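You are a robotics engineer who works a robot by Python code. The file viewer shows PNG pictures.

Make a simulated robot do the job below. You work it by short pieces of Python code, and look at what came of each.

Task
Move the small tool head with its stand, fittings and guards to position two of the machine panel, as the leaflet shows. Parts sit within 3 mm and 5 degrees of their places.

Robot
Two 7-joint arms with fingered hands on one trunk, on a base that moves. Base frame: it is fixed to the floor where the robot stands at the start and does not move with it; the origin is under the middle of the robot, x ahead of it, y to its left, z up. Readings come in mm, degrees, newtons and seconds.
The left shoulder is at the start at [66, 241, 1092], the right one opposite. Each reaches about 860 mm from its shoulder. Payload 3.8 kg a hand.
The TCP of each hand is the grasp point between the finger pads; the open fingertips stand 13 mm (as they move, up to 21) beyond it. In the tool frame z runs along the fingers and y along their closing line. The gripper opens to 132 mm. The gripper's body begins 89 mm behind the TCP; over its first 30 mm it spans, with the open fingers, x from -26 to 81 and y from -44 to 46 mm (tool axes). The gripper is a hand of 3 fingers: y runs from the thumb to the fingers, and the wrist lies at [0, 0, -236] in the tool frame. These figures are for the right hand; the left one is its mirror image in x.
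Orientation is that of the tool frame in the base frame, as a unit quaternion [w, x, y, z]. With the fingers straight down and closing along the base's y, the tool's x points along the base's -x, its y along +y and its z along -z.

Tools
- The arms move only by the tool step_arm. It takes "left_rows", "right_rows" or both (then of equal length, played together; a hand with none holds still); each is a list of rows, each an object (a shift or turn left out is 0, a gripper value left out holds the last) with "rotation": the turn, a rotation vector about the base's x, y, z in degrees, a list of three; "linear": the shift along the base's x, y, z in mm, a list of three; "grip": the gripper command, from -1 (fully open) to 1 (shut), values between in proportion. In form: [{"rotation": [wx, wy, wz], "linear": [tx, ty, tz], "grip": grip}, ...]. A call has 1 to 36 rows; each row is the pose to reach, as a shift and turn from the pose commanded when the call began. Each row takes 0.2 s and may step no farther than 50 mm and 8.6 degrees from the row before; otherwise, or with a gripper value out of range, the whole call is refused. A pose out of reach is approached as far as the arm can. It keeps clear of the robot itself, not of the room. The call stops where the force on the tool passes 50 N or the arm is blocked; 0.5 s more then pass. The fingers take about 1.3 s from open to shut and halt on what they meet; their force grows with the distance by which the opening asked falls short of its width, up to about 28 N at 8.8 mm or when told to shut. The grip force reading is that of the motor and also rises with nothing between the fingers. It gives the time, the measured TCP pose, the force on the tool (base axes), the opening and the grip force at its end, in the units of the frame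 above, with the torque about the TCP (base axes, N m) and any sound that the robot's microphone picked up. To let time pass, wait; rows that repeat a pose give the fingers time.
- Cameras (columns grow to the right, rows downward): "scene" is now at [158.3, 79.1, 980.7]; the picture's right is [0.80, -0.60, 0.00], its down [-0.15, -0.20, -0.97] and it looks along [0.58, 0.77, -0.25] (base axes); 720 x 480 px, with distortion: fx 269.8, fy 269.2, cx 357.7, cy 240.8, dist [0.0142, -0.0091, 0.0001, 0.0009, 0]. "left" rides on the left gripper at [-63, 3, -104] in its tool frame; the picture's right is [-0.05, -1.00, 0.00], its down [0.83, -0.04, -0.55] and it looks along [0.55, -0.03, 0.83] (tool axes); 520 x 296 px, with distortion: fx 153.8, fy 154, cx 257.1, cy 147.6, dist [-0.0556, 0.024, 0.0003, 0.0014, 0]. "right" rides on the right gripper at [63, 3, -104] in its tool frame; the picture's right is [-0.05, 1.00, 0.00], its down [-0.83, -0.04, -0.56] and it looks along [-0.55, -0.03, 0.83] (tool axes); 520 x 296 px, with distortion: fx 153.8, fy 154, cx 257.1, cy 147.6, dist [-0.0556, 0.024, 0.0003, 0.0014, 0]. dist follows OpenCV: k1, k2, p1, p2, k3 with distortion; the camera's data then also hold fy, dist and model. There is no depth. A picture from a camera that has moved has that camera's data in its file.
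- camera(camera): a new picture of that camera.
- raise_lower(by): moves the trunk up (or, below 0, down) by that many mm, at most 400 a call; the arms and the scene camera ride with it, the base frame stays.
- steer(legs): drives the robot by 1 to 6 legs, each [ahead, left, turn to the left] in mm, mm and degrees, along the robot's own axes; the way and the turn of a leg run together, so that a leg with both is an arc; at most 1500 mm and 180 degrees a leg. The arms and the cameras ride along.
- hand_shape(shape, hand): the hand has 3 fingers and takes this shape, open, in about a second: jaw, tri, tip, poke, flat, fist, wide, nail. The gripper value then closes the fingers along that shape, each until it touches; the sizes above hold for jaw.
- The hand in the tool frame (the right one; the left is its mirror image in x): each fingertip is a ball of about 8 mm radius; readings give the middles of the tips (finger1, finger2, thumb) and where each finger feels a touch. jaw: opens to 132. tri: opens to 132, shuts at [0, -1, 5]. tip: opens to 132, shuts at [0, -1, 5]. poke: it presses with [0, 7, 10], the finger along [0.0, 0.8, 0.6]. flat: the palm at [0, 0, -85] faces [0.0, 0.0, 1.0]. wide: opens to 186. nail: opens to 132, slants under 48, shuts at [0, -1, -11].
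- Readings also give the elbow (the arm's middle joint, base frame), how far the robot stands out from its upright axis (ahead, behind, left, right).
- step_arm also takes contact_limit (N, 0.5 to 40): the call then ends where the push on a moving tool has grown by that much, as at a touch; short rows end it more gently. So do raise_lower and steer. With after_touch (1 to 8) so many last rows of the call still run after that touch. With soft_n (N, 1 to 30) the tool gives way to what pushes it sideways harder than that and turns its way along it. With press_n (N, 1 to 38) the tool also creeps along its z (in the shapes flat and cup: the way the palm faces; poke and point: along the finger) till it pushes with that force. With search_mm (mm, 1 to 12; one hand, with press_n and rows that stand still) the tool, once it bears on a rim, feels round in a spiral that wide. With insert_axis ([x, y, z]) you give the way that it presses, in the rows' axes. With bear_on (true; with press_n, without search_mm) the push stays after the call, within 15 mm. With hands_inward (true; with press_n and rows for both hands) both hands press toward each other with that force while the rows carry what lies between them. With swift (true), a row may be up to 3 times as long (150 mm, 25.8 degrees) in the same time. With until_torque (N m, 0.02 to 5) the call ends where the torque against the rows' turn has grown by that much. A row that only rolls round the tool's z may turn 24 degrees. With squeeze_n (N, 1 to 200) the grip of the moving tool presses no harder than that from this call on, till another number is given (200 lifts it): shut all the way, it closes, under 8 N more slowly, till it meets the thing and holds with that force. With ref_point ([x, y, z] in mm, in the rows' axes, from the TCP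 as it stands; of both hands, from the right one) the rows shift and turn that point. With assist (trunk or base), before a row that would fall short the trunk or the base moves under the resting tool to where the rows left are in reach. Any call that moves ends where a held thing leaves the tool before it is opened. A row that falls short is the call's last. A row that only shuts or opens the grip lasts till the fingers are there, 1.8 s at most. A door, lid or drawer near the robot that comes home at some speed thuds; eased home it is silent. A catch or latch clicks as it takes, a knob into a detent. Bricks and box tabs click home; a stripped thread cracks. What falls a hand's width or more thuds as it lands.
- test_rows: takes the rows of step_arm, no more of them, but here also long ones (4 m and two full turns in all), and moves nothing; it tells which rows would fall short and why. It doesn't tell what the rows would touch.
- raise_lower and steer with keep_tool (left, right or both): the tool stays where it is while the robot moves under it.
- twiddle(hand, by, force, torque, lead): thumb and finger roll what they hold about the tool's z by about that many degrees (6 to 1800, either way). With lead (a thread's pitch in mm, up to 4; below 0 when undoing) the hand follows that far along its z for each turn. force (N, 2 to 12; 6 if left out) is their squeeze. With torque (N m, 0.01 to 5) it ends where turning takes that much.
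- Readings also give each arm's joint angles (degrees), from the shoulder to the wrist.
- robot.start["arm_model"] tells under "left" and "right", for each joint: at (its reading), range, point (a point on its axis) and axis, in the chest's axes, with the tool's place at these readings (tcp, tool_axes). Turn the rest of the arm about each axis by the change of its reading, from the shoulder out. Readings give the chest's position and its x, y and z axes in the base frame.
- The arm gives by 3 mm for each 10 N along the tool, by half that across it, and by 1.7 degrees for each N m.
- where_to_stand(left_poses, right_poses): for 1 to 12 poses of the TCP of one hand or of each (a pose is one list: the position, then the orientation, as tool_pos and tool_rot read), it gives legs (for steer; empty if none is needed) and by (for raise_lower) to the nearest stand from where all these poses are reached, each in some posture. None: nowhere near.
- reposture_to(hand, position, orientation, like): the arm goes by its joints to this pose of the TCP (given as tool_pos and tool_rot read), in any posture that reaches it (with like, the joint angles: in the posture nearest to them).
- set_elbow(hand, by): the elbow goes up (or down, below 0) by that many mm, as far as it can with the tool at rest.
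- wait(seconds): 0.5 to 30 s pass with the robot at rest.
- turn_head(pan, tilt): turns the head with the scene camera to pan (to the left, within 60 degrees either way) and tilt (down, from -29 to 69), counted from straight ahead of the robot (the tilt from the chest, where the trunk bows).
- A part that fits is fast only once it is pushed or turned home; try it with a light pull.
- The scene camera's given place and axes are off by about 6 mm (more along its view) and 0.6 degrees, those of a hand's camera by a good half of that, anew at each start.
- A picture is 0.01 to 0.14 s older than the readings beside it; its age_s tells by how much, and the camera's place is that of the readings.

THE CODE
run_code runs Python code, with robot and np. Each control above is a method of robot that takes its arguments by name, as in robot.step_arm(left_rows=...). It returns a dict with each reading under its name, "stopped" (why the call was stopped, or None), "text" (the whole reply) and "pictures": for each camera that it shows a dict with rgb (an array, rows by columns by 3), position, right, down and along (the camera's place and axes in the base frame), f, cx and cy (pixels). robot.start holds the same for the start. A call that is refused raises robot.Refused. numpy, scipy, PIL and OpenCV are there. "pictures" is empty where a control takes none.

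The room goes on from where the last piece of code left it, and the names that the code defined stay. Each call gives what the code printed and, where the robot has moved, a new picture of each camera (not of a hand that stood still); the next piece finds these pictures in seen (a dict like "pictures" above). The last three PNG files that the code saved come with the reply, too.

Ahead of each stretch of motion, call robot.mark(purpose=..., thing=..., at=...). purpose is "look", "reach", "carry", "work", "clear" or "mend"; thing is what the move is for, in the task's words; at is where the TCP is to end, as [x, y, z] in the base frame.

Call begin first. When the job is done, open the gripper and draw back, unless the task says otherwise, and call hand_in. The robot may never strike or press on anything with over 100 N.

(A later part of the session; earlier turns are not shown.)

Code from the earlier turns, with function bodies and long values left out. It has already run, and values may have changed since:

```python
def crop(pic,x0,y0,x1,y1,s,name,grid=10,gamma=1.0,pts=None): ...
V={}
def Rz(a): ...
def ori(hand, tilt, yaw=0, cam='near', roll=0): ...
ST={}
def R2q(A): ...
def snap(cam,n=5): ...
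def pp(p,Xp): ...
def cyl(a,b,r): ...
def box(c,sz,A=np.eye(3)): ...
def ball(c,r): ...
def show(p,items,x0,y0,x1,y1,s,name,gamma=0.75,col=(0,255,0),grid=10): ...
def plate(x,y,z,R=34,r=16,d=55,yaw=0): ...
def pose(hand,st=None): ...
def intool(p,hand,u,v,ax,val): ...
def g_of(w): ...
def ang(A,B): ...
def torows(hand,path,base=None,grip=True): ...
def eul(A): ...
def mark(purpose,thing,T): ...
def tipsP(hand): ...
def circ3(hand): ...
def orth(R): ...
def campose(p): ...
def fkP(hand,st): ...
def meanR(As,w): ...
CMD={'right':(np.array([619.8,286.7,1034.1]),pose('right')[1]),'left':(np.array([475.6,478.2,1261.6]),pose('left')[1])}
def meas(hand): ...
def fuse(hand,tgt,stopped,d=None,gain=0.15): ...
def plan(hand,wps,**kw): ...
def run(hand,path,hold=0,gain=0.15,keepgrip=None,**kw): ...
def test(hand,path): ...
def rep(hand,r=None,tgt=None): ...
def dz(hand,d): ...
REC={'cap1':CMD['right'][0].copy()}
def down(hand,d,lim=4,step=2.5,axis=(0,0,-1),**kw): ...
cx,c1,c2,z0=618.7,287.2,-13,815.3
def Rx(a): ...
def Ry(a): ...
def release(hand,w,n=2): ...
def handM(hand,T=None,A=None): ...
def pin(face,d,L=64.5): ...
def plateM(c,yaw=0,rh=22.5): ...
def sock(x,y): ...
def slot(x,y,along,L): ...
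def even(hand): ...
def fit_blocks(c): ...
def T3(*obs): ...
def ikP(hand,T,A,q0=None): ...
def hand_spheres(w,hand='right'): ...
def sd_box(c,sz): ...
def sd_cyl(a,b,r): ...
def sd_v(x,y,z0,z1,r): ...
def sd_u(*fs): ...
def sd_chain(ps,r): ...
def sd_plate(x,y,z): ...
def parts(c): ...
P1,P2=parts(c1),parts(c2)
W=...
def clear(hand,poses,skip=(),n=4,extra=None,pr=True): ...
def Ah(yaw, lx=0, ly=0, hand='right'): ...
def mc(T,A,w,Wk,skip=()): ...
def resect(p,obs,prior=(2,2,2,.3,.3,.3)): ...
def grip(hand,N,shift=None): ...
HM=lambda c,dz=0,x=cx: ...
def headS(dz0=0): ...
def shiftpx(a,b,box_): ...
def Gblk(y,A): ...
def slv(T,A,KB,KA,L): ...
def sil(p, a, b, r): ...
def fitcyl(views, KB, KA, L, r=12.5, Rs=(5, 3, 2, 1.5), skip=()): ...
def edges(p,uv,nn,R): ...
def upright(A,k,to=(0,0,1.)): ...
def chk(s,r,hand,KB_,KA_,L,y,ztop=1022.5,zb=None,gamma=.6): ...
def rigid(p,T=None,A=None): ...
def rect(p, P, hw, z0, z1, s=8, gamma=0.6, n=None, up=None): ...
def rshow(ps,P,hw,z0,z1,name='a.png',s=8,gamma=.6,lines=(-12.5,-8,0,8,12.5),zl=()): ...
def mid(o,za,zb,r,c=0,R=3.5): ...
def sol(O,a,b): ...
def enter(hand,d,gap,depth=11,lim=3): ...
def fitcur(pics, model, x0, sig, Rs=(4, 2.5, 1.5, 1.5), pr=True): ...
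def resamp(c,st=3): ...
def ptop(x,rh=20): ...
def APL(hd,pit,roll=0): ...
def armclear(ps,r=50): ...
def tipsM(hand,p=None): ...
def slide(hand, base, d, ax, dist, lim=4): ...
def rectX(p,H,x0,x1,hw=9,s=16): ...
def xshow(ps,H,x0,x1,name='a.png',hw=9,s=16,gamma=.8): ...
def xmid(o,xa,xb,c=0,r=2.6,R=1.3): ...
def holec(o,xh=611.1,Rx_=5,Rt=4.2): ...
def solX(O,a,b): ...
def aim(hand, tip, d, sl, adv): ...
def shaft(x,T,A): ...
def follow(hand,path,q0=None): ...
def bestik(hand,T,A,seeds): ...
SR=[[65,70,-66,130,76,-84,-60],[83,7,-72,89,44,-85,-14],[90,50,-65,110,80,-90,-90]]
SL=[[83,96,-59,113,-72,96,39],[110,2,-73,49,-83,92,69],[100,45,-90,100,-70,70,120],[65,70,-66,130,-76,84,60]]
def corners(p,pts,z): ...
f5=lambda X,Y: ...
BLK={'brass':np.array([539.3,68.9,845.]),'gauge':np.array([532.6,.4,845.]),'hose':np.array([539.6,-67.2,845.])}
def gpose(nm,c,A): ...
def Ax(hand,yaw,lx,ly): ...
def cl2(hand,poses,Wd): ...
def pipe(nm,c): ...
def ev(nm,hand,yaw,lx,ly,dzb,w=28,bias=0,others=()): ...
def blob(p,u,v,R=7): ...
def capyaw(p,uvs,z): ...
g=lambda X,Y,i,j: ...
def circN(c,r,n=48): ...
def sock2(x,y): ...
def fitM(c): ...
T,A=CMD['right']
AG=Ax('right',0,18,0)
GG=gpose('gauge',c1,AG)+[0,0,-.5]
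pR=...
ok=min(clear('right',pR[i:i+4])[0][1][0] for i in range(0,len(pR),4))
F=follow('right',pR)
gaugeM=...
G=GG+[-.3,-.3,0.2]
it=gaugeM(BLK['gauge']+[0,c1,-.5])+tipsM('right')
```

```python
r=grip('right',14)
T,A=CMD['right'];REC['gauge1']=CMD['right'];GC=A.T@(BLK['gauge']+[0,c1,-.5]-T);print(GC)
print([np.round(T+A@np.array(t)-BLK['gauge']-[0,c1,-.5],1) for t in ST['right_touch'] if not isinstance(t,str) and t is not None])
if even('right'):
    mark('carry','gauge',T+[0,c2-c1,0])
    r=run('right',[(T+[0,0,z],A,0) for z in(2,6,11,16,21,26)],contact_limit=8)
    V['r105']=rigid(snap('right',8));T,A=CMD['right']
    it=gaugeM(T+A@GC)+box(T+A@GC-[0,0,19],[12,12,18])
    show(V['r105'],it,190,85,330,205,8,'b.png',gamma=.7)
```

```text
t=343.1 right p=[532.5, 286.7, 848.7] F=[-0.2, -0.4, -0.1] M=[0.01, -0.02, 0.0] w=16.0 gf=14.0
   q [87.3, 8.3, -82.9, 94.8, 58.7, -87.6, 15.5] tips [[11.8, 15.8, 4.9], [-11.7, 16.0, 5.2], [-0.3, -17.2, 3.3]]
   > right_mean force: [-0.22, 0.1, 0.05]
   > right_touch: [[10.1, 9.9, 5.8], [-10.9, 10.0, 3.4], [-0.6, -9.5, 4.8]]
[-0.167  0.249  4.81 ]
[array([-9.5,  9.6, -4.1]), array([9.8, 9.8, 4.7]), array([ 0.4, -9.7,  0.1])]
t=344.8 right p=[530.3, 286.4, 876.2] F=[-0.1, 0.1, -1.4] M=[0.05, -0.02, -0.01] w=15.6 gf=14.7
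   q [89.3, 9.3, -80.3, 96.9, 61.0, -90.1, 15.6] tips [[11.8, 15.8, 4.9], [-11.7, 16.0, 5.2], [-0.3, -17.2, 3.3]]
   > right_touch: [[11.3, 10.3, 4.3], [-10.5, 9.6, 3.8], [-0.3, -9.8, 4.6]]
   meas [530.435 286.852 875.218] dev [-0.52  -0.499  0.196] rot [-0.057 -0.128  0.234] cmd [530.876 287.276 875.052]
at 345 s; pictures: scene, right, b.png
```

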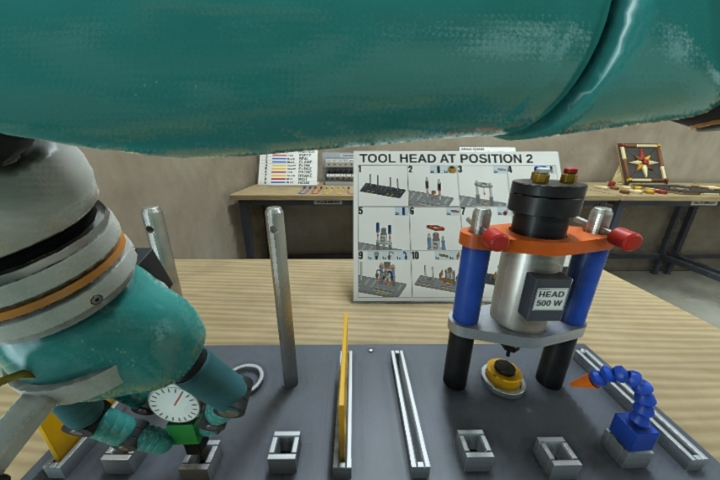

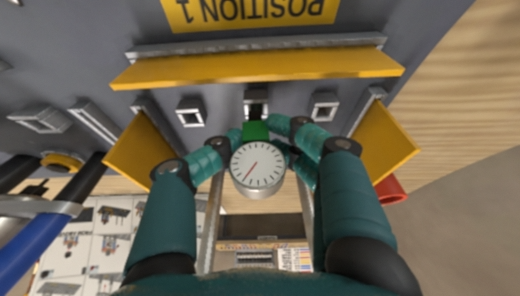

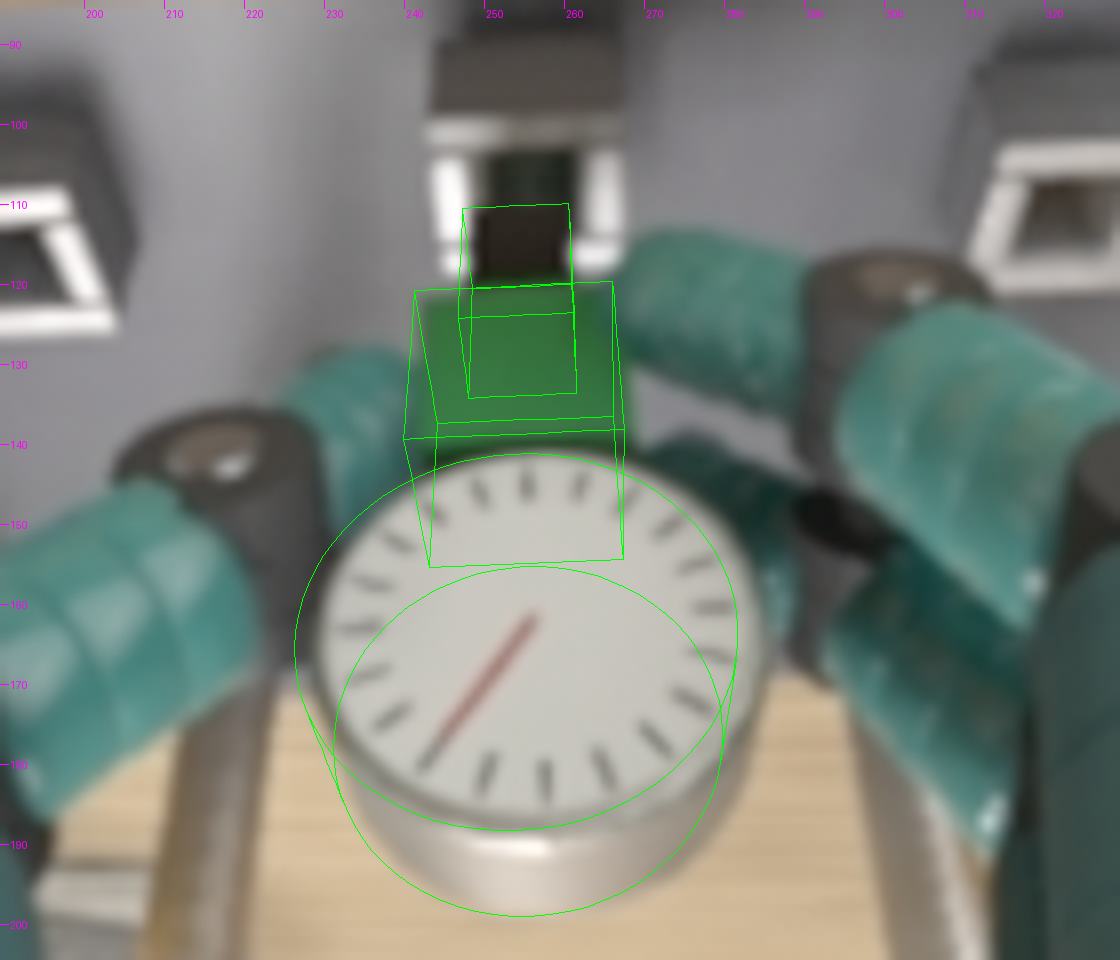

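```python
W.pop('gauge');T,A=CMD['right']
GC2=GC+A.T@[0,1.2,0];AG2=Rx(1.3)@A
SM2=np.array([532.4,c2+.4,866.5]);Tins=SM2-AG2@GC2;print(Tins)
heldG=np.array([(*(GC2+A.T@np.array(d_,float)),r_) for d_,r_ in(((0,0,0),12),((0,0,-12),8),((0,0,-22),7),((0,0,30),18),((20,0,30),2),((39,0,30),2))])
path=plan('right',[((533,T[1],942),A,None,32),((534,125,940),AG2,None,45),((533,30,892),AG2,None,30),(Tins+[0,4,12],AG2,None,12),(Tins,AG2)],v=36,acc=10)
ok=min(clear('right',[(p[0],p[1],18) for p in path[i:i+3]],extra=heldG)[0][1][0] for i in range(0,len(path),3))
test('right',path+[(Tins+[0,0,-22],AG2,0)])
F=follow('right',path);print([ round(f[2]) for f in F])
```

```text
[530.753 -14.152 870.988]
  clear: sock1 14.2 (held), guardF 25.5 (finger0), panel 32.9 (held), slots1 42.1 (held)
  clear: post1R 36.6 (held), guardR 39.3 (held), guardF 59.8 (held), post1L 66.2 (finger0)
  clear: guardR 17.0 (held), pinL 54.7 (thumb2), post1R 61.8 (finger0), blueL 64.2 (held)
  clear: head 23.2 (held), grey 25.1 (held), sock2 29.6 (held), blueL 30.7 (held)
  clear: sock2 8.5 (held), hose 13.2 (thumb1), grey 14.3 (held), head 18.1 (held)
  clear: sock2 3.5 (held), hose 11.5 (thumb1), grey 14.3 (held), head 21.0 (held)
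17 rows: every row is in reach
[33, 34, 35, 35, 35, 30, 24, 19, 15, 12, 10, 8, 7, 7, 7, 7]
at 345 s; pictures: scene
```

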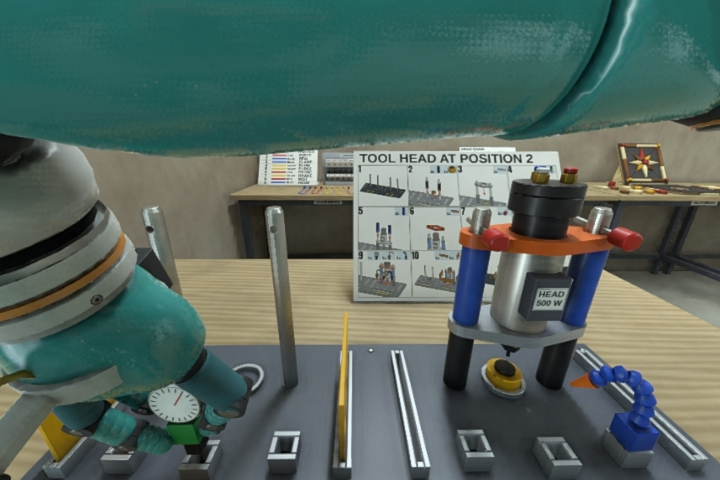

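```python
r=run('right',path,hold=1)
V['r106']=rigid(snap('right',8));V['s106']=snap('scene',8);T,A=CMD['right']
it=fitM(T+A@GC2)+sock2(532.4,c2+.4)
show(V['r106'],it,215,80,300,160,11,'b.png',gamma=.7)
crop(V['r106'],215,80,300,160,11,'c.png',gamma=.7)
u,v=pp(V['s106'],[532.4,c2,845])[0].astype(int);show(V['s106'],it,u-50,v-45,u+55,min(v+45,480),9,'a.png',gamma=.8)
```

```text
t=348.3 right p=[531.0, -15.1, 871.4] F=[0.8, 0.2, -1.5] M=[0.0, 0.0, 0.0] w=15.6 gf=14.3
   q [71.3, 64.9, -78.0, 136.6, 54.4, -78.9, 1.6] tips [[11.8, 15.8, 4.9], [-11.7, 16.0, 5.2], [-0.3, -17.2, 3.3]]
   > right_touch: [[9.9, 9.7, 6.8], [-10.6, 10.6, 5.1], [0.2, -9.4, 3.5]]
   meas [530.646 -14.27  869.903] dev [-0.107 -0.118 -1.085] rot [-0.095 -0.201 -0.244] cmd [530.737 -14.17  870.825]
at 348 s; pictures: scene, right, b.png, c.png, a.png
```

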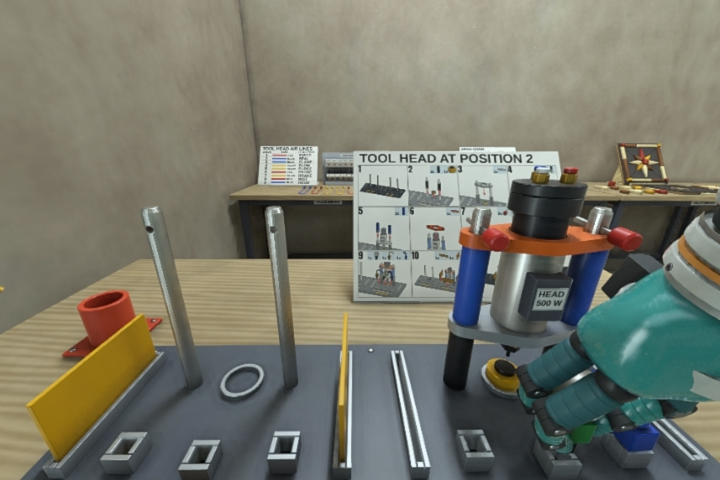

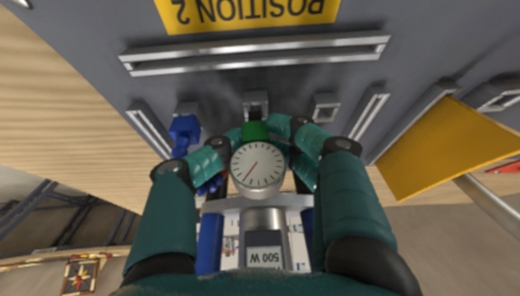

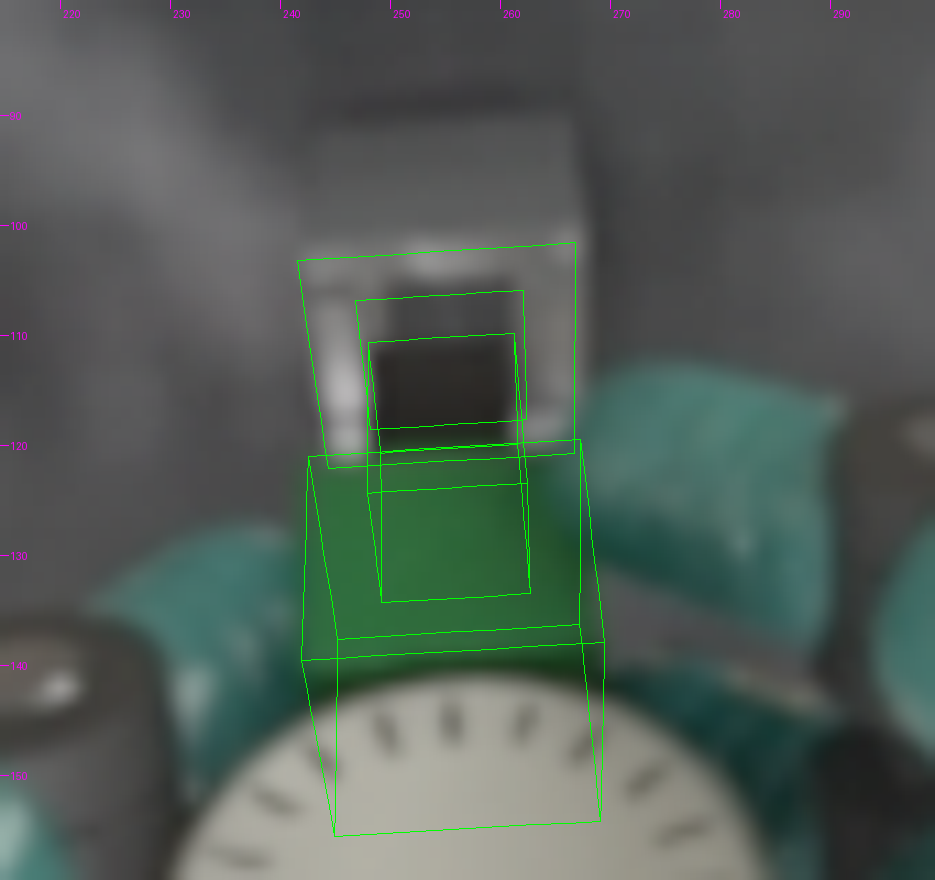

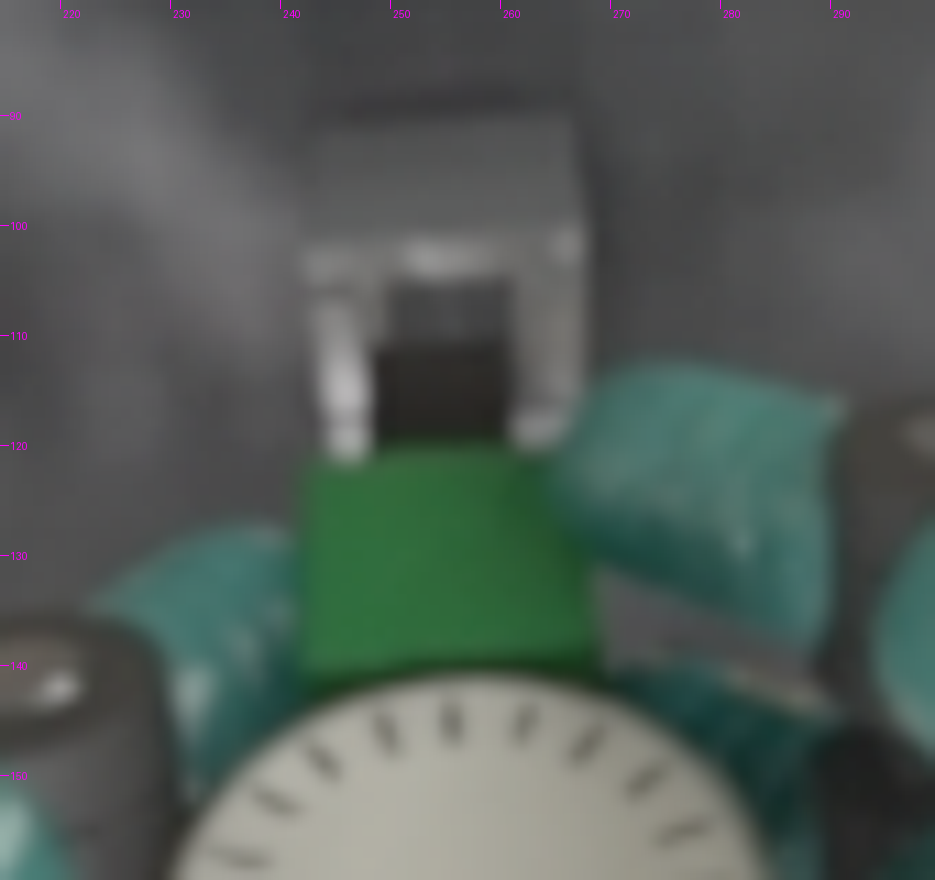

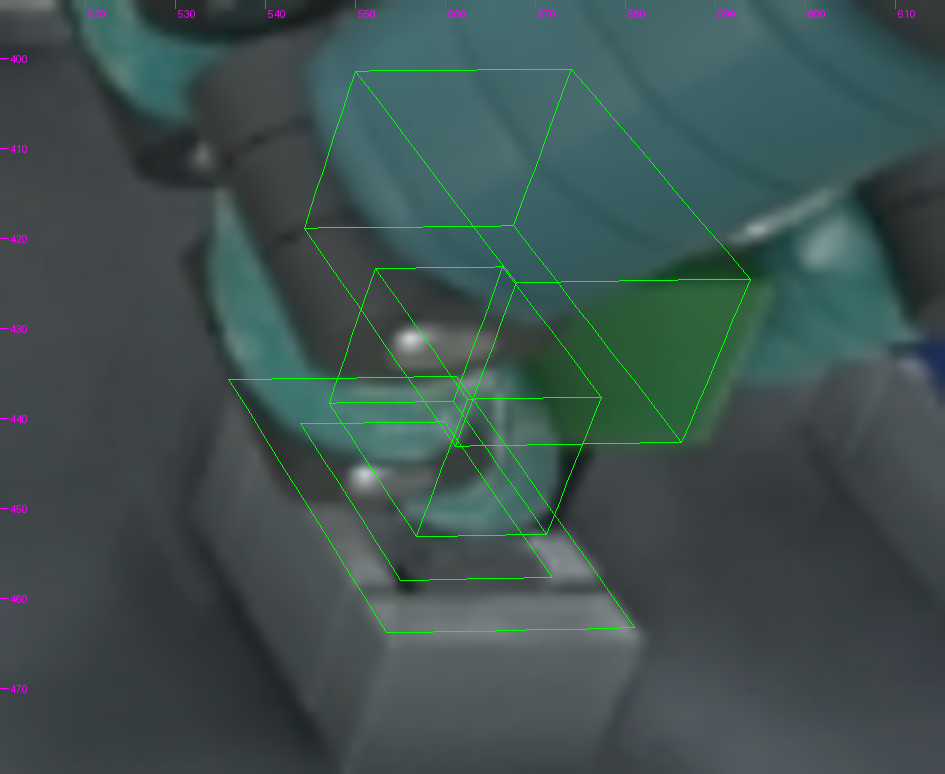

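```python
T,A=CMD['right'];T1=T+[-.9,1.0,0]
r=run('right',[(T1+[0,0,-z],A,0) for z in(0.5,2.5,4.5,7,11,15,18.5,21.5,24,26)],contact_limit=3)
V['r107']=rigid(snap('right',8));V['s107']=snap('scene',8);T,A=CMD['right']
it=gaugeM([532.4,c2+.4,844.5])+sock2(532.4,c2+.4)
show(V['r107'],it,200,90,315,205,8,'b.png',gamma=.7)
```

```text
t=351.0 right p=[530.6, -13.2, 849.1] F=[-0.2, 0.1, -1.6] M=[-0.01, -0.01, -0.01] w=16.1 gf=13.3
   q [68.9, 63.3, -79.5, 134.9, 50.6, -77.9, 1.8] tips [[11.7, 14.9, 5.4], [-11.7, 16.0, 5.2], [-0.3, -17.2, 3.3]]
   STOPPED: stopped in row 10 (right hand): the force on the tool changed by as much as was asked; the commanded pose now lies on the row's line, as far along as the tool got
   > right_touch: [[10.1, 9.9, 4.3], [-11.4, 10.0, 3.4], [0.1, -10.0, 5.0]]
   > stopped in row 10 (right hand): the force on the tool changed by as much as was asked; the commanded pose now lies on the row's line, as far along as the tool got
   meas [530.602 -12.372 847.477] dev [0.765 0.798 2.652] rot [-0.152 -0.188 -0.264] cmd [530.198 -12.911 847.471]
at 351 s; pictures: scene, right, b.png
```

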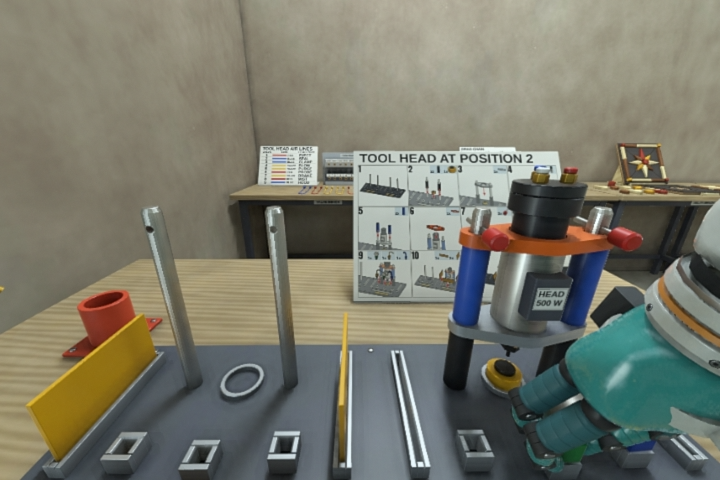

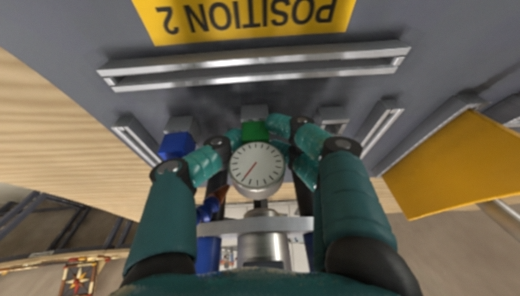

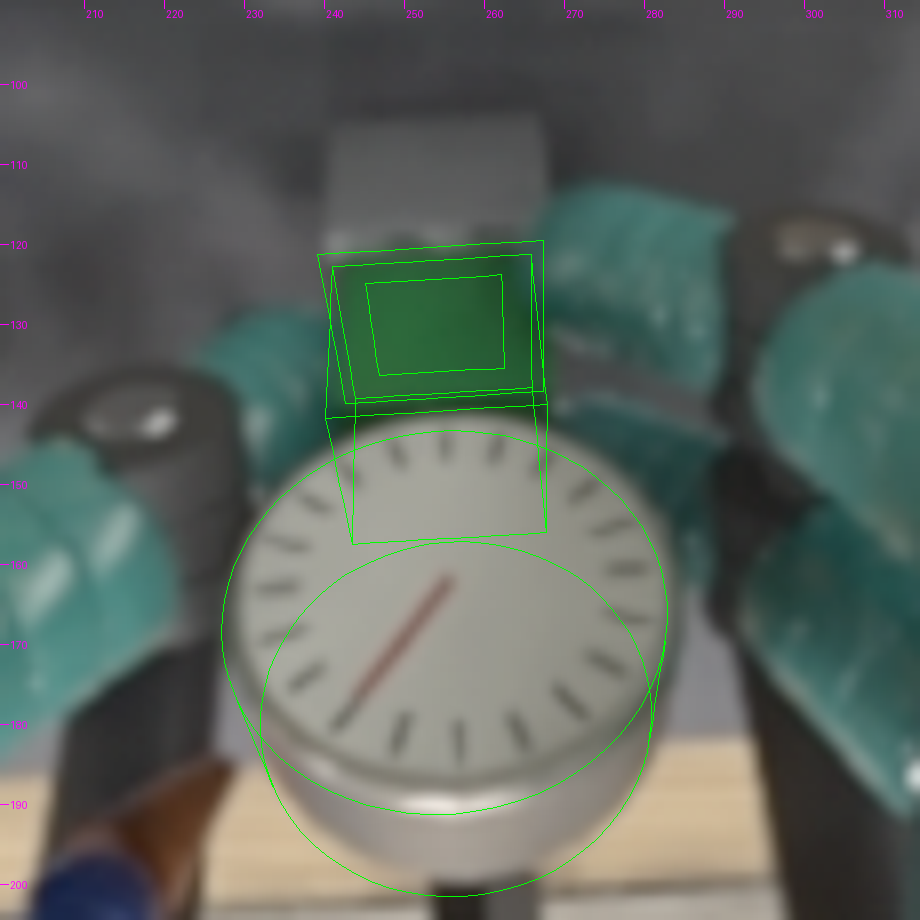

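```python
REC['gauge2']=CMD['right'];W['gauge']=P2['gauge']
W2={k:f for k,f in W.items() if not k.startswith('guard') and k not in('table','holder','leaflet')};W2['brass']=P2['brass']
print('right guard, right hand')
for tilt in(10,20,30,40):
    for gx in(560,575,589.4,605):
        A_=ori('right',tilt,0);zb=884-12*np.sin(np.radians(tilt));g2=np.array([gx,c2-118.2,zb])-A_@[0,0,4.7];g1=g2+[0,c1-c2,0]
        b1=bestik('right',g1,A_,SR);b2=bestik('right',g2,A_,SR)
        print(tilt,gx,cl2('right',[(g2,A_,16),(g2+[0,0,20],A_,4)],W2),cl2('right',[(g1,A_,20),(g1+[0,0,20],A_,4)],W2),b1 and b1[1],b2 and b2[1])
print('left guard, left hand cam far')
for tilt in(10,20,30):
    for gx in(575,589.4):
        A_=ori('left',tilt,0,cam='far');zb=884-12*np.sin(np.radians(tilt));g2=np.array([gx,c2+118.2,zb])-A_@[0,0,4.7];g1=g2+[0,c1-c2,0]
        b1=bestik('left',g1,A_,SL[:3]);b2=bestik('left',g2,A_,SL[:3])
        print(tilt,gx,cl2('left',[(g2,A_,16),(g2+[0,0,20],A_,4)],W2),cl2('left',[(g1,A_,20),(g1+[0,0,20],A_,4)],W2),b1,b2)
print('front guard')
for hand,yaw,seeds in(('left',-90,SL[:3]),('right',90,SR)):
  for lx in(0,15,30):
    for gy in(-40,-30,0,20,30,40):
        A_=Ax(hand,yaw,lx,0);zb=859-12*np.sin(np.radians(lx));g2=np.array([484.2,c2+gy,zb])-A_@[0,0,4.7];g1=g2+[0,c1-c2,0]
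        c_=cl2(hand,[(g2,A_,16),(g2+[0,0,20],A_,4)],W2)
        if c_[0]>2:
            b1=bestik(hand,g1,A_,seeds);b2=bestik(hand,g2,A_,seeds);print(hand,lx,gy,c_,b1 and b1[1],b2 and b2[1])
```

```text
right guard, right hand
10 560 (9.6, 'hose/finger0') (37.1, 'post1R/finger1') 35 18
10 575 (11.5, 'pinR/body') (23.1, 'post1R/finger1') 35 22
10 589.4 (6.5, 'blueR/finger1') (10.7, 'post1R/finger1') 35 25
10 605 (-3.4, 'blueR/finger1') (0.5, 'post1R/finger1') 35 28
20 560 (7.4, 'hose/finger0') (35.7, 'sock1/nail') 29 11
20 575 (8.5, 'hose/finger1') (28.7, 'post1R/finger1') 31 14
20 589.4 (10.8, 'grey/finger1') (17.3, 'post1R/finger1') 34 17
20 605 (1.2, 'blueR/finger1') (5.2, 'post1R/finger1') 35 20
30 560 (5.1, 'hose/finger0') (33.1, 'sock1/nail') 24 5
30 575 (4.9, 'hose/finger1') (31.3, 'post1R/finger0') 26 8
30 589.4 (8.7, 'hose/finger1') (20.8, 'post1R/finger0') 28 11
30 605 (4.9, 'grey/finger1') (10.6, 'post1R/finger1') 31 14
40 560 (2.8, 'hose/finger1') (31.2, 'sock1/nail') 21 1
40 575 (1.7, 'hose/finger1') (32.9, 'slots1/finger0') 23 4
40 589.4 (2.3, 'hose/finger1') (23.0, 'post1R/finger0') 25 6
40 605 (6.7, 'grey/finger1') (13.9, 'post1R/finger1') 27 9
left guard, left hand cam far
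10 575 (13.3, 'pinL/body') (33.0, 'post1L/thumb1') ([68, 74, -68, 124, -108, 76, -22], 20, [389.0, 662.0, 1173.0]) ([102, 24, -93, 98, -98, 71, 7], 44, [523.0, 387.0, 1219.0])
10 589.4 (10.8, 'pinL/body') (19.2, 'post1L/thumb1') ([69, 73, -69, 121, -107, 76, -24], 23, [395.0, 657.0, 1173.0]) ([101, 24, -92, 96, -97, 71, 5], 44, [523.0, 387.0, 1216.0])
20 575 (17.3, 'brass/thumb1') (39.2, 'slots1/nail') ([64, 76, -69, 132, -122, 73, -14], 12, [373.0, 672.0, 1171.0]) ([100, 24, -93, 105, -112, 75, 18], 39, [523.0, 385.0, 1208.0])
20 589.4 (14.6, 'pinL/body') (26.5, 'post1L/thumb1') ([66, 75, -69, 129, -121, 72, -15], 15, [379.0, 668.0, 1171.0]) ([106, 23, -99, 103, -108, 68, 18], 41, [521.0, 374.0, 1237.0])
30 575 (11.6, 'brass/thumb1') (36.1, 'slots1/finger0') ([58, 77, -69, 138, -139, 73, -6], 6, [359.0, 680.0, 1157.0]) ([100, 21, -96, 110, -124, 80, 29], 34, [523.0, 372.0, 1203.0])
30 589.4 (17.0, 'brass/thumb1') (31.4, 'post1L/thumb1') ([91, 77, -107, 136, -140, 60, 8], 8, [397.0, 651.0, 1241.0]) ([104, 21, -100, 108, -121, 75, 29], 36, [521.0, 366.0, 1222.0])
front guard
left 0 -40 (5.6, 'hose/thumb1') 18 18
left 0 -30 (3.6, 'gauge/thumb1') 17 20
left 0 30 (3.6, 'gauge/thumb1') 13 31
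left 0 40 (9.1, 'brass/thumb1') 12 33
left 15 -40 (4.5, 'gauge/thumb1') 14 29
left 15 30 (5.9, 'brass/thumb1') 11 41
left 30 20 (4.0, 'brass/thumb1') 14 36
right 0 -40 (5.6, 'hose/thumb1') 35 11
right 0 -30 (3.6, 'gauge/thumb1') 35 11
right 0 30 (3.6, 'gauge/thumb1') 28 14
right 0 40 (9.1, 'brass/thumb1') 27 15
right 15 -30 (2.5, 'hose/thumb1') 35 12
right 15 40 (4.5, 'gauge/thumb1') 36 13
at 351 s; pictures: none, as the robot has not moved
```

```python
T,A=CMD['right']
AGr=ori('right',15,0);GR=np.array([585,c1-118.2,880.5])-AGr@[0,-.5,4.7];print(GR)
pR=plan('right',[(T-A[:,2]*10+[-3,.5,0],A,43,8),(T-A[:,2]*34+[-4,1.5,0],A,46,15),((520,0,935),Ah(0,9),40,30),((560,135,940),AGr,24,35),(GR-AGr[:,2]*30,AGr,22,10),(GR-AGr[:,2]*18,AGr,22)],w0=34,v=34,acc=9)
clear('right',[(T,A,34)])
for i in range(0,8): clear('right',pR[i:i+1])
clear('right',pR[8:])
test('right',pR+[(GR,AGr,22)])
F=follow('right',pR);print([ round(f[2]) for f in F])
it=box([589.4,c1-118.2,852.8],[122,4,75])+slot(589.4,c1-118.2,'x',132)+box([589.4,c1+118.2,852.8],[122,4,75])+slot(589.4,c2-118.2,'x',132)+slot(589.4,c2+118.2,'x',132)
show(V['s106'],it,300,295,450,480,5,'a.png',gamma=.8)
```

```text
[583.784 169.5   885.04 ]
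  clear: gauge 6.8 (thumb0), sock2 7.8 (finger0), hose 8.2 (thumb1), panel 14.2 (nail)
  clear: gauge 9.0 (thumb0), hose 10.9 (thumb1), sock2 12.7 (finger0), panel 19.2 (nail)
  clear: gauge 6.0 (finger0), hose 15.9 (thumb1), sock2 24.4 (thumb0), slots2 26.6 (finger0)
  clear: gauge 4.5 (thumb0), hose 22.0 (thumb0), sock2 42.7 (nail), slots2 43.0 (nail)
  clear: gauge 15.6 (thumb0), hose 30.7 (nail), head 47.4 (finger0), cap 47.5 (box)
  clear: gauge 25.7 (nail), cap 38.7 (box), pinL 43.1 (finger2), hose 44.0 (nail)
  clear: gauge 33.9 (nail), head 38.4 (thumb0), pinL 41.5 (box), cap 44.1 (box)
  clear: head 37.2 (thumb1), pinL 41.3 (thumb2), orange 49.1 (thumb1), gauge 53.7 (nail)
  clear: pinL 31.9 (thumb2), head 48.4 (thumb1), orange 49.6 (thumb1), guardR 50.2 (nail)
  clear: guardR 9.9 (finger0), post1R 21.6 (finger1), pinL 35.1 (thumb1), orange 50.7 (thumb1)
15 rows: every row is in reach
[8, 6, 4, 7, 11, 13, 17, 20, 24, 28, 31, 33, 35, 35]
at 351 s; pictures: scene, a.png
```

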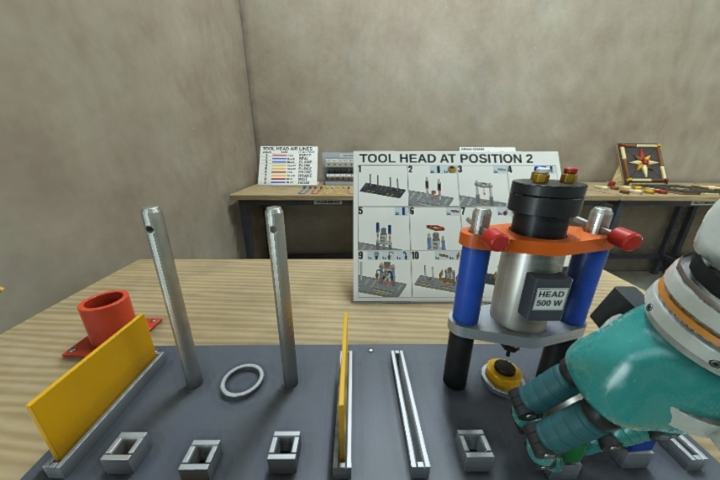

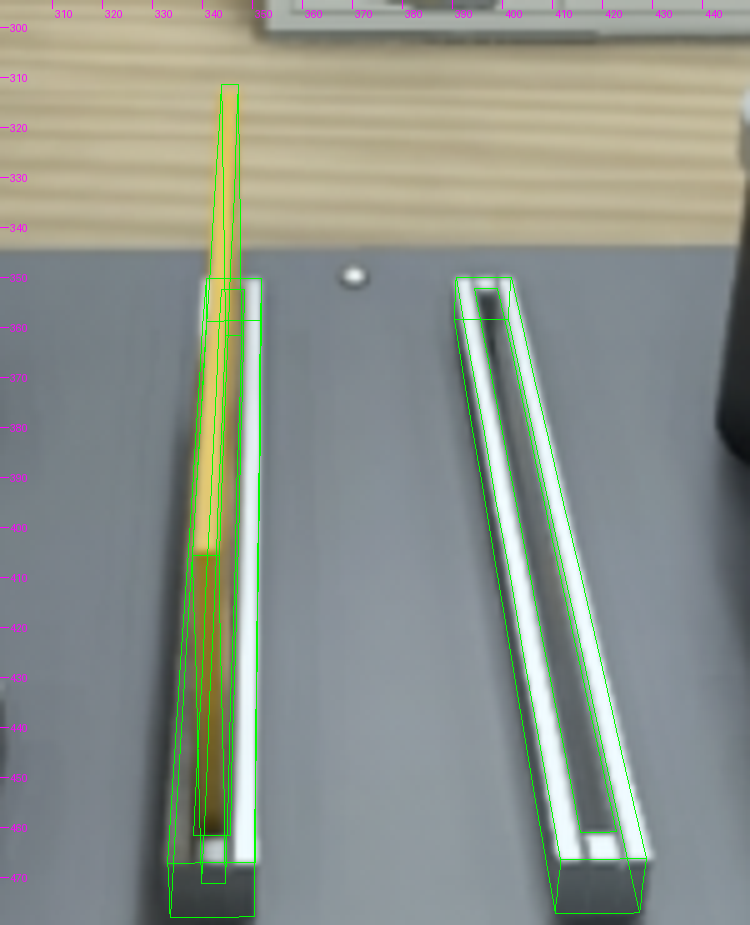

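```python
pR=plan('right',[(T-A[:,2]*10+[-3,.5,0],A,45,8),(T-A[:,2]*34+[-4,1.0,0],A,48,15),((520,0,935),Ah(0,9),42,30),((560,140,942),AGr,24,35),(GR-AGr[:,2]*32,AGr,22,10),(GR,AGr,22)],w0=40,v=34,acc=8)
clear('right',[(T,A,40)]+pR[:5]);clear('right',pR[5:])
mark('clear','gauge',pR[4][0])
release('right',40)
mark('reach','right guard',GR)
r=run('right',pR)
V['r108']=rigid(snap('right',8));V['s108']=snap('scene',8)
it=box([589.4,c1-118.2,852.8],[122,4,75])+tipsM('right')
show(V['r108'],it,195,10,315,210,5,'b.png',gamma=.7)
u,v=pp(V['s108'],[532.4,c2,860])[0].astype(int);show(V['s108'],gaugeM([532.4,c2+.4,844.5]),u-60,v-60,u+110,min(v+50,480),6,'a.png',gamma=.8)
```

```text
clear: gauge 5.6 (thumb0), hose 7.7 (thumb1), sock2 10.7 (finger0), panel 14.2 (nail)
  clear: guardR 8.5 (thumb0), post1R 17.5 (finger1), gauge 31.8 (nail), pinL 33.6 (thumb2)
t=352.4 right p=[530.7, -13.1, 849.0] F=[0.1, 0.2, 0.0] M=[0.01, 0.01, 0.01] w=38.9 gf=0.1
   q [68.8, 63.3, -79.5, 134.9, 50.5, -77.9, 1.9] tips [[12.3, 28.1, 6.3], [-12.1, 27.4, 5.2], [0.2, -28.3, 4.0]]
   > right_mean force: [0.0, 0.08, -0.11]
t=355.8 right p=[582.9, 168.7, 885.1] F=[0.2, 0.1, -0.4] M=[-0.01, 0.04, -0.01] w=21.7 gf=0.0
   q [85.8, 30.7, -78.6, 107.2, 65.5, -85.6, 4.9] tips [[12.8, 19.7, 4.8], [-11.2, 18.8, 5.2], [0.8, -20.5, 3.9]]
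   meas [582.866 169.432 884.234] dev [-0.918 -0.068 -0.806] rot [-0.137  0.038  0.068] cmd [583.646 169.49  884.919]
at 356 s; pictures: scene, right, b.png, a.png
```

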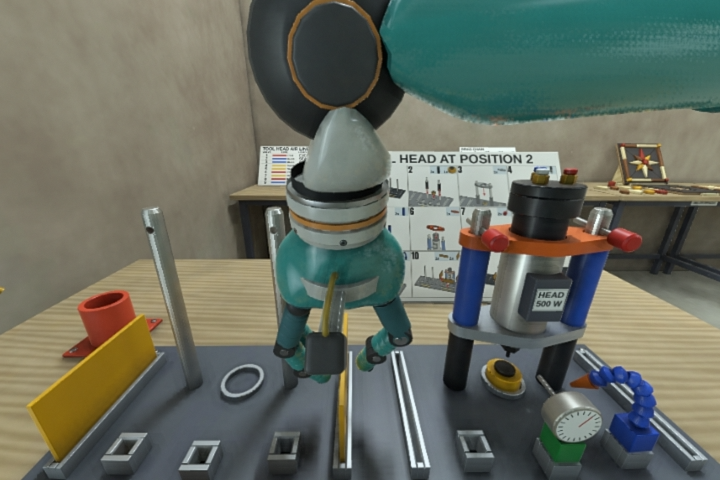

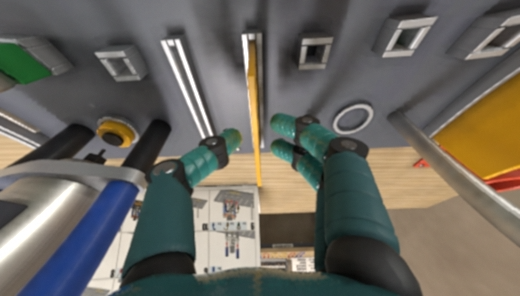

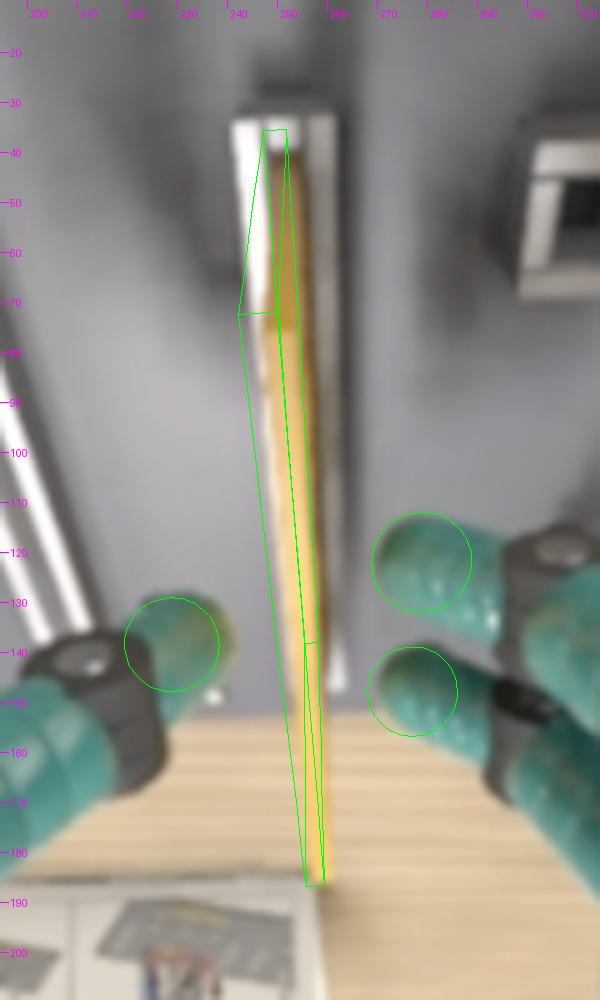

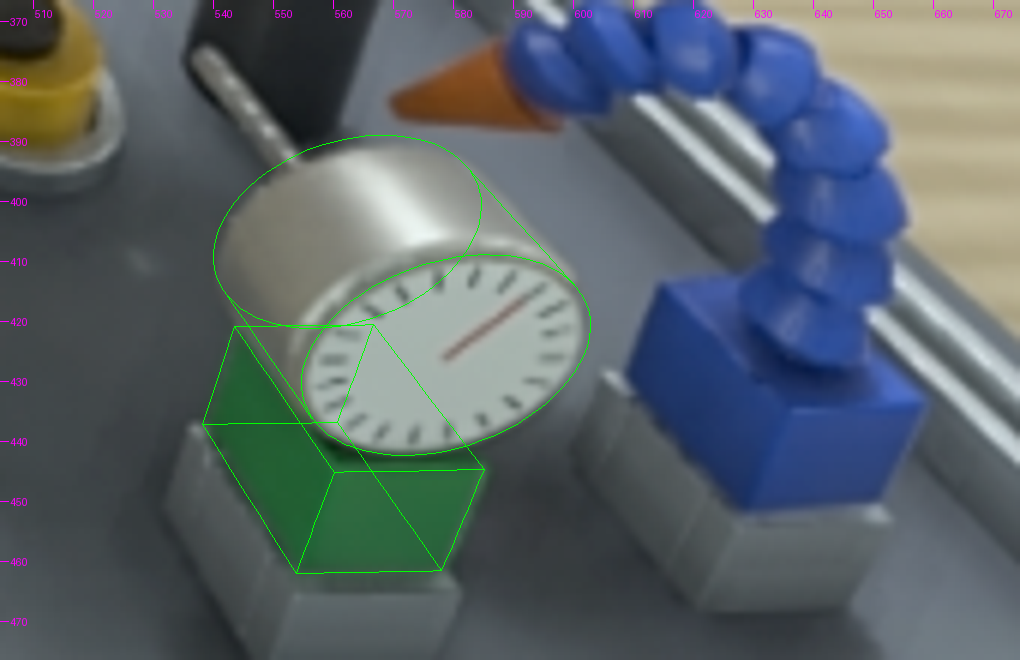

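```python
r=grip('right',20,shift=[0,.8,0])
T,A=CMD['right'];REC['guardR1']=CMD['right'];QC=A.T@(np.array([589.4,c1-118.2,852.8])-T);print(QC)
print(ST['right_touch'])
if len([t for t in ST['right_touch'] if not isinstance(t,str) and t is not None])==3:
    mark('carry','right guard',T+[0,c2-c1,0])
    r=run('right',[(T+[0,0,z],A,0) for z in(2,6,11,16,21)],contact_limit=8)
    V['r109']=rigid(snap('right',8));V['s109']=snap('scene',8);T,A=CMD['right']
    it=box(T+A@QC,[122,4,75])
    show(V['r109'],it,215,10,295,210,5,'b.png',gamma=.7)
    show(V['s109'],it,300,275,400,480,5,'a.png',gamma=.8)
```

```text
t=358.0 right p=[582.4, 169.4, 886.4] F=[0.1, 0.2, -0.5] M=[0.03, 0.01, 0.03] w=1.9 gf=20.2
   q [85.8, 30.5, -78.6, 107.1, 65.4, -85.6, 4.9] tips [[11.8, 7.8, 3.8], [-11.3, 6.8, 4.9], [0.6, -8.5, 2.2]]
   > right_mean force: [-0.16, 0.19, 0.11]
   > right_touch: [[11.4, 2.1, 3.3], [-11.4, 2.5, 5.1], [-0.2, -2.4, 2.7]]
[ 2.752 -1.279 32.515]
[[11.4, 2.1, 3.3], [-11.4, 2.5, 5.1], [-0.2, -2.4, 2.7]]
t=359.4 right p=[584.1, 169.8, 906.3] F=[-0.3, 0.9, -0.2] M=[0.03, -0.0, 0.03] w=1.6 gf=20.5
   q [87.4, 31.2, -76.9, 107.8, 67.7, -87.2, 4.7] tips [[11.5, 7.0, 4.9], [-11.3, 6.8, 4.9], [0.6, -8.5, 2.2]]
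   > right_touch: [[12.4, 1.3, 4.7], [-11.5, 1.6, 5.1], [0.5, -1.4, 3.3]]
   meas [583.295 170.937 905.42 ] dev [-0.35   0.648 -0.499] rot [-0.039  0.072 -0.031] cmd [583.593 170.387 905.844]
at 359 s; pictures: scene, right, b.png, a.png
```

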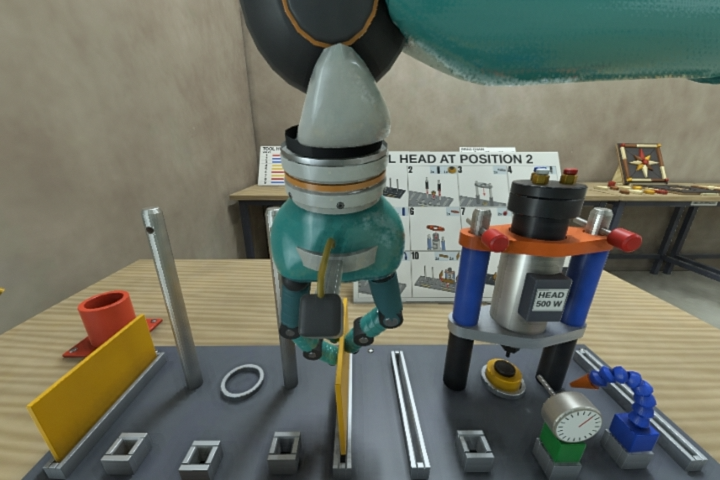

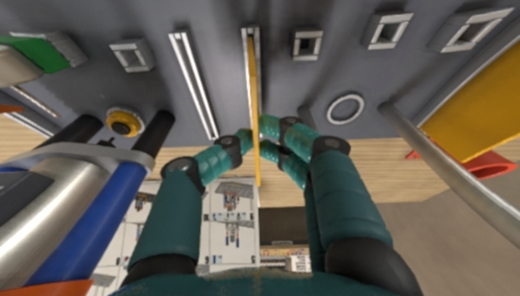

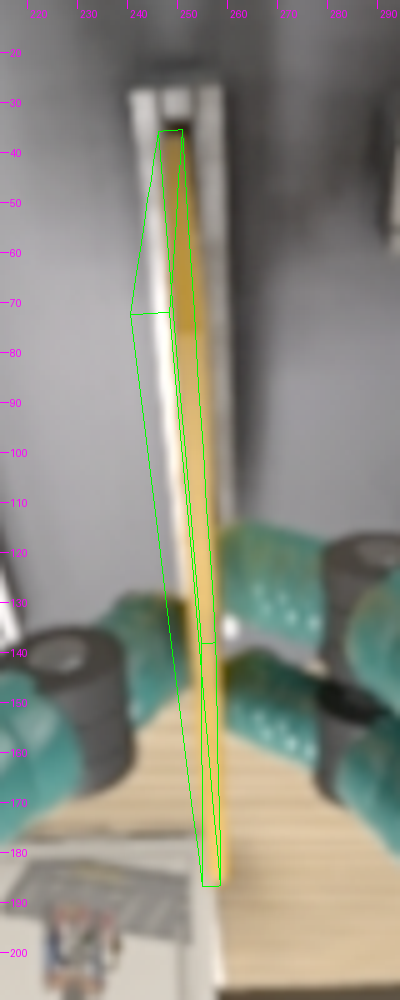

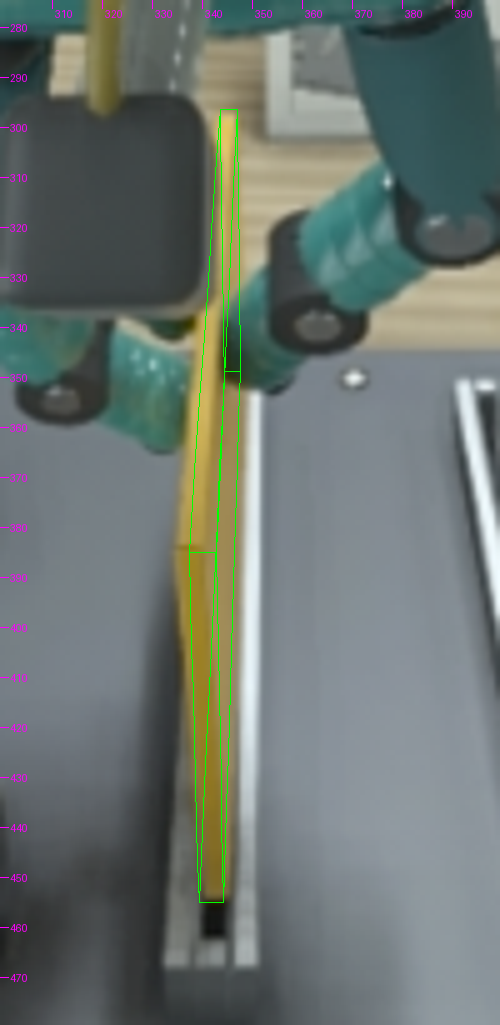

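```python
W.pop('guardR');T,A=CMD['right']
Rg=Rz(np.radians(-.8))@Rx(-1.7)      # the guard's present turn in the panel frame
QC2=QC+A.T@[.6,.6,0];QR=A.T@Rg;AG3=Rg.T@A
Tins=np.array([589.4,c2-118.2,852.8+18.7])-AG3@QC2;print(Tins)
def heldP(QC,QR,sx,sy,sz):
    if sx>sy: return np.array([(*(QC+QR@[x_,0,z_]),2.5) for x_ in np.linspace(-sx/2+2,sx/2-2,13) for z_ in np.linspace(-sz/2+2,sz/2-2,7)])
    return np.array([(*(QC+QR@[0,y_,z_]),2.5) for y_ in np.linspace(-sy/2+2,sy/2-2,19) for z_ in np.linspace(-sz/2+2,sz/2-2,5)])
hp=heldP(QC2,QR,122,4,75)
path=plan('right',[((582,150,1158),A,None,110),((580,-172,1158),AG3,None,90),((583,-165,925),AG3,None,30),(Tins+[0,-2,9],AG3,None,10),(Tins,AG3)],v=45,acc=11)
for i in range(0,len(path),3): clear('right',[(p[0],p[1],3) for p in path[i:i+3]],extra=hp)
test('right',path+[(Tins+[0,0,-19],AG3,0)])
F=follow('right',path);print([ round(f[2]) for f in F])
```

```text
[ 583.043 -131.548  903.624]
  clear: slots1 14.0 (held), post1R 19.0 (finger1), panel 27.7 (held), sock1 38.8 (held)
  clear: post1R 26.4 (finger1), pinL 63.6 (thumb1), post2L 68.4 (thumb1), orange 69.1 (thumb1)
  clear: post2L 67.8 (held), cap 70.0 (held), pinL 81.4 (held), orange 86.7 (held)
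  clear: cap 28.9 (held), head 52.9 (held), post2L 65.3 (held), post2R 67.1 (held)
  clear: cap 54.7 (held), post2R 66.4 (held), head 75.1 (held), pinR 79.7 (held)
  clear: post2R 59.6 (finger1), pinR 61.0 (finger1), orange 61.1 (finger0), blueR 70.8 (finger0)
  clear: orange 36.5 (finger1), pinR 38.4 (finger1), blueR 39.2 (finger1), slots2 41.2 (held)
  clear: slots2 10.0 (held), pinR 17.0 (body), blueR 17.4 (finger1), post2R 21.9 (finger1)
  clear: slots2 4.5 (held), pinR 14.6 (body), blueR 16.7 (finger1), panel 18.2 (held)
26 rows: every row is in reach
[35, 35, 34, 34, 35, 35, 35, 35, 33, 31, 28, 27, 27, 27, 26, 25, 22, 20, 19, 19, 20, 19, 19, 19, 19]
at 359 s; pictures: scene
```

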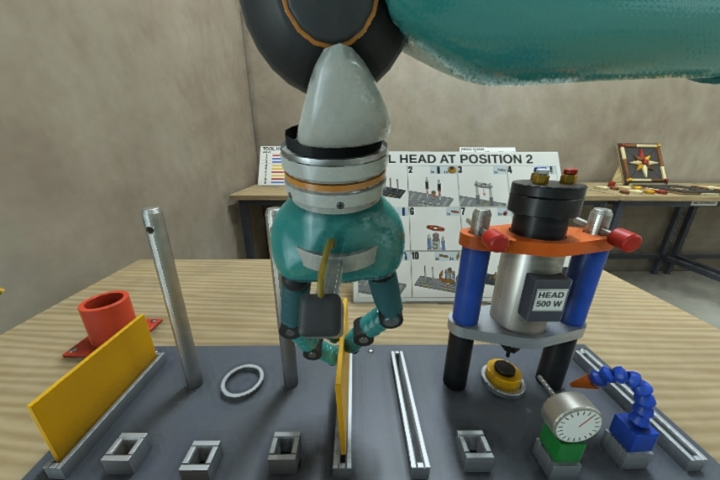

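```python
r=run('right',path,hold=0)
V['r110']=rigid(snap('right',8));V['s110']=snap('scene',8);T,A=CMD['right']
def boxR(c,R,sz): return [np.array(c)+np.array(l)@R.T for l in box([0,0,0],sz)]
it=boxR(T+A@QC2,A@QR,[122,4,75])+slot(589.4,c2-118.2,'x',132)
show(V['r110'],it,215,10,295,210,5,'b.png',gamma=.7)
show(V['s110'],it,560,270,720,480,5,'a.png',gamma=.8)
# brass in the left hand
V['l110']=rigid(snap('left',8));TL,ALb=CMD['left'];shiftpx(V['l94'],V['l110'],(225,100,295,195));rep('left')
```

```text
t=364.7 right p=[583.4, -131.5, 904.1] F=[0.3, 0.1, -0.6] M=[-0.05, 0.01, 0.02] w=1.1 gf=19.9
   q [63.3, 83.1, -63.9, 125.0, 72.7, -69.3, -30.3] tips [[11.5, 7.0, 4.9], [-11.3, 6.8, 4.9], [0.6, -8.5, 2.2]]
   > right_touch: [[11.6, 2.0, 4.5], [-11.3, 2.4, 5.0], [0.5, -2.5, 3.6]]
   meas [ 582.814 -131.861  902.975] dev [-0.229 -0.313 -0.649] rot [-0.082  0.039 -0.068] cmd [ 583.009 -131.595  903.526]
t=364.7 left p=[531.8, 455.3, 953.1] F=[-0.5, 0.6, -0.5] M=[0.0, 0.01, -0.01] w=16.0 gf=13.8
   q [97.1, 96.7, -103.1, 117.3, -58.1, 56.5, 25.1] tips [[-12.1, 14.9, 4.6], [11.8, 14.6, 5.5], [0.2, -16.6, 3.2]]
at 365 s; pictures: scene, right, b.png, a.png, c.png
```

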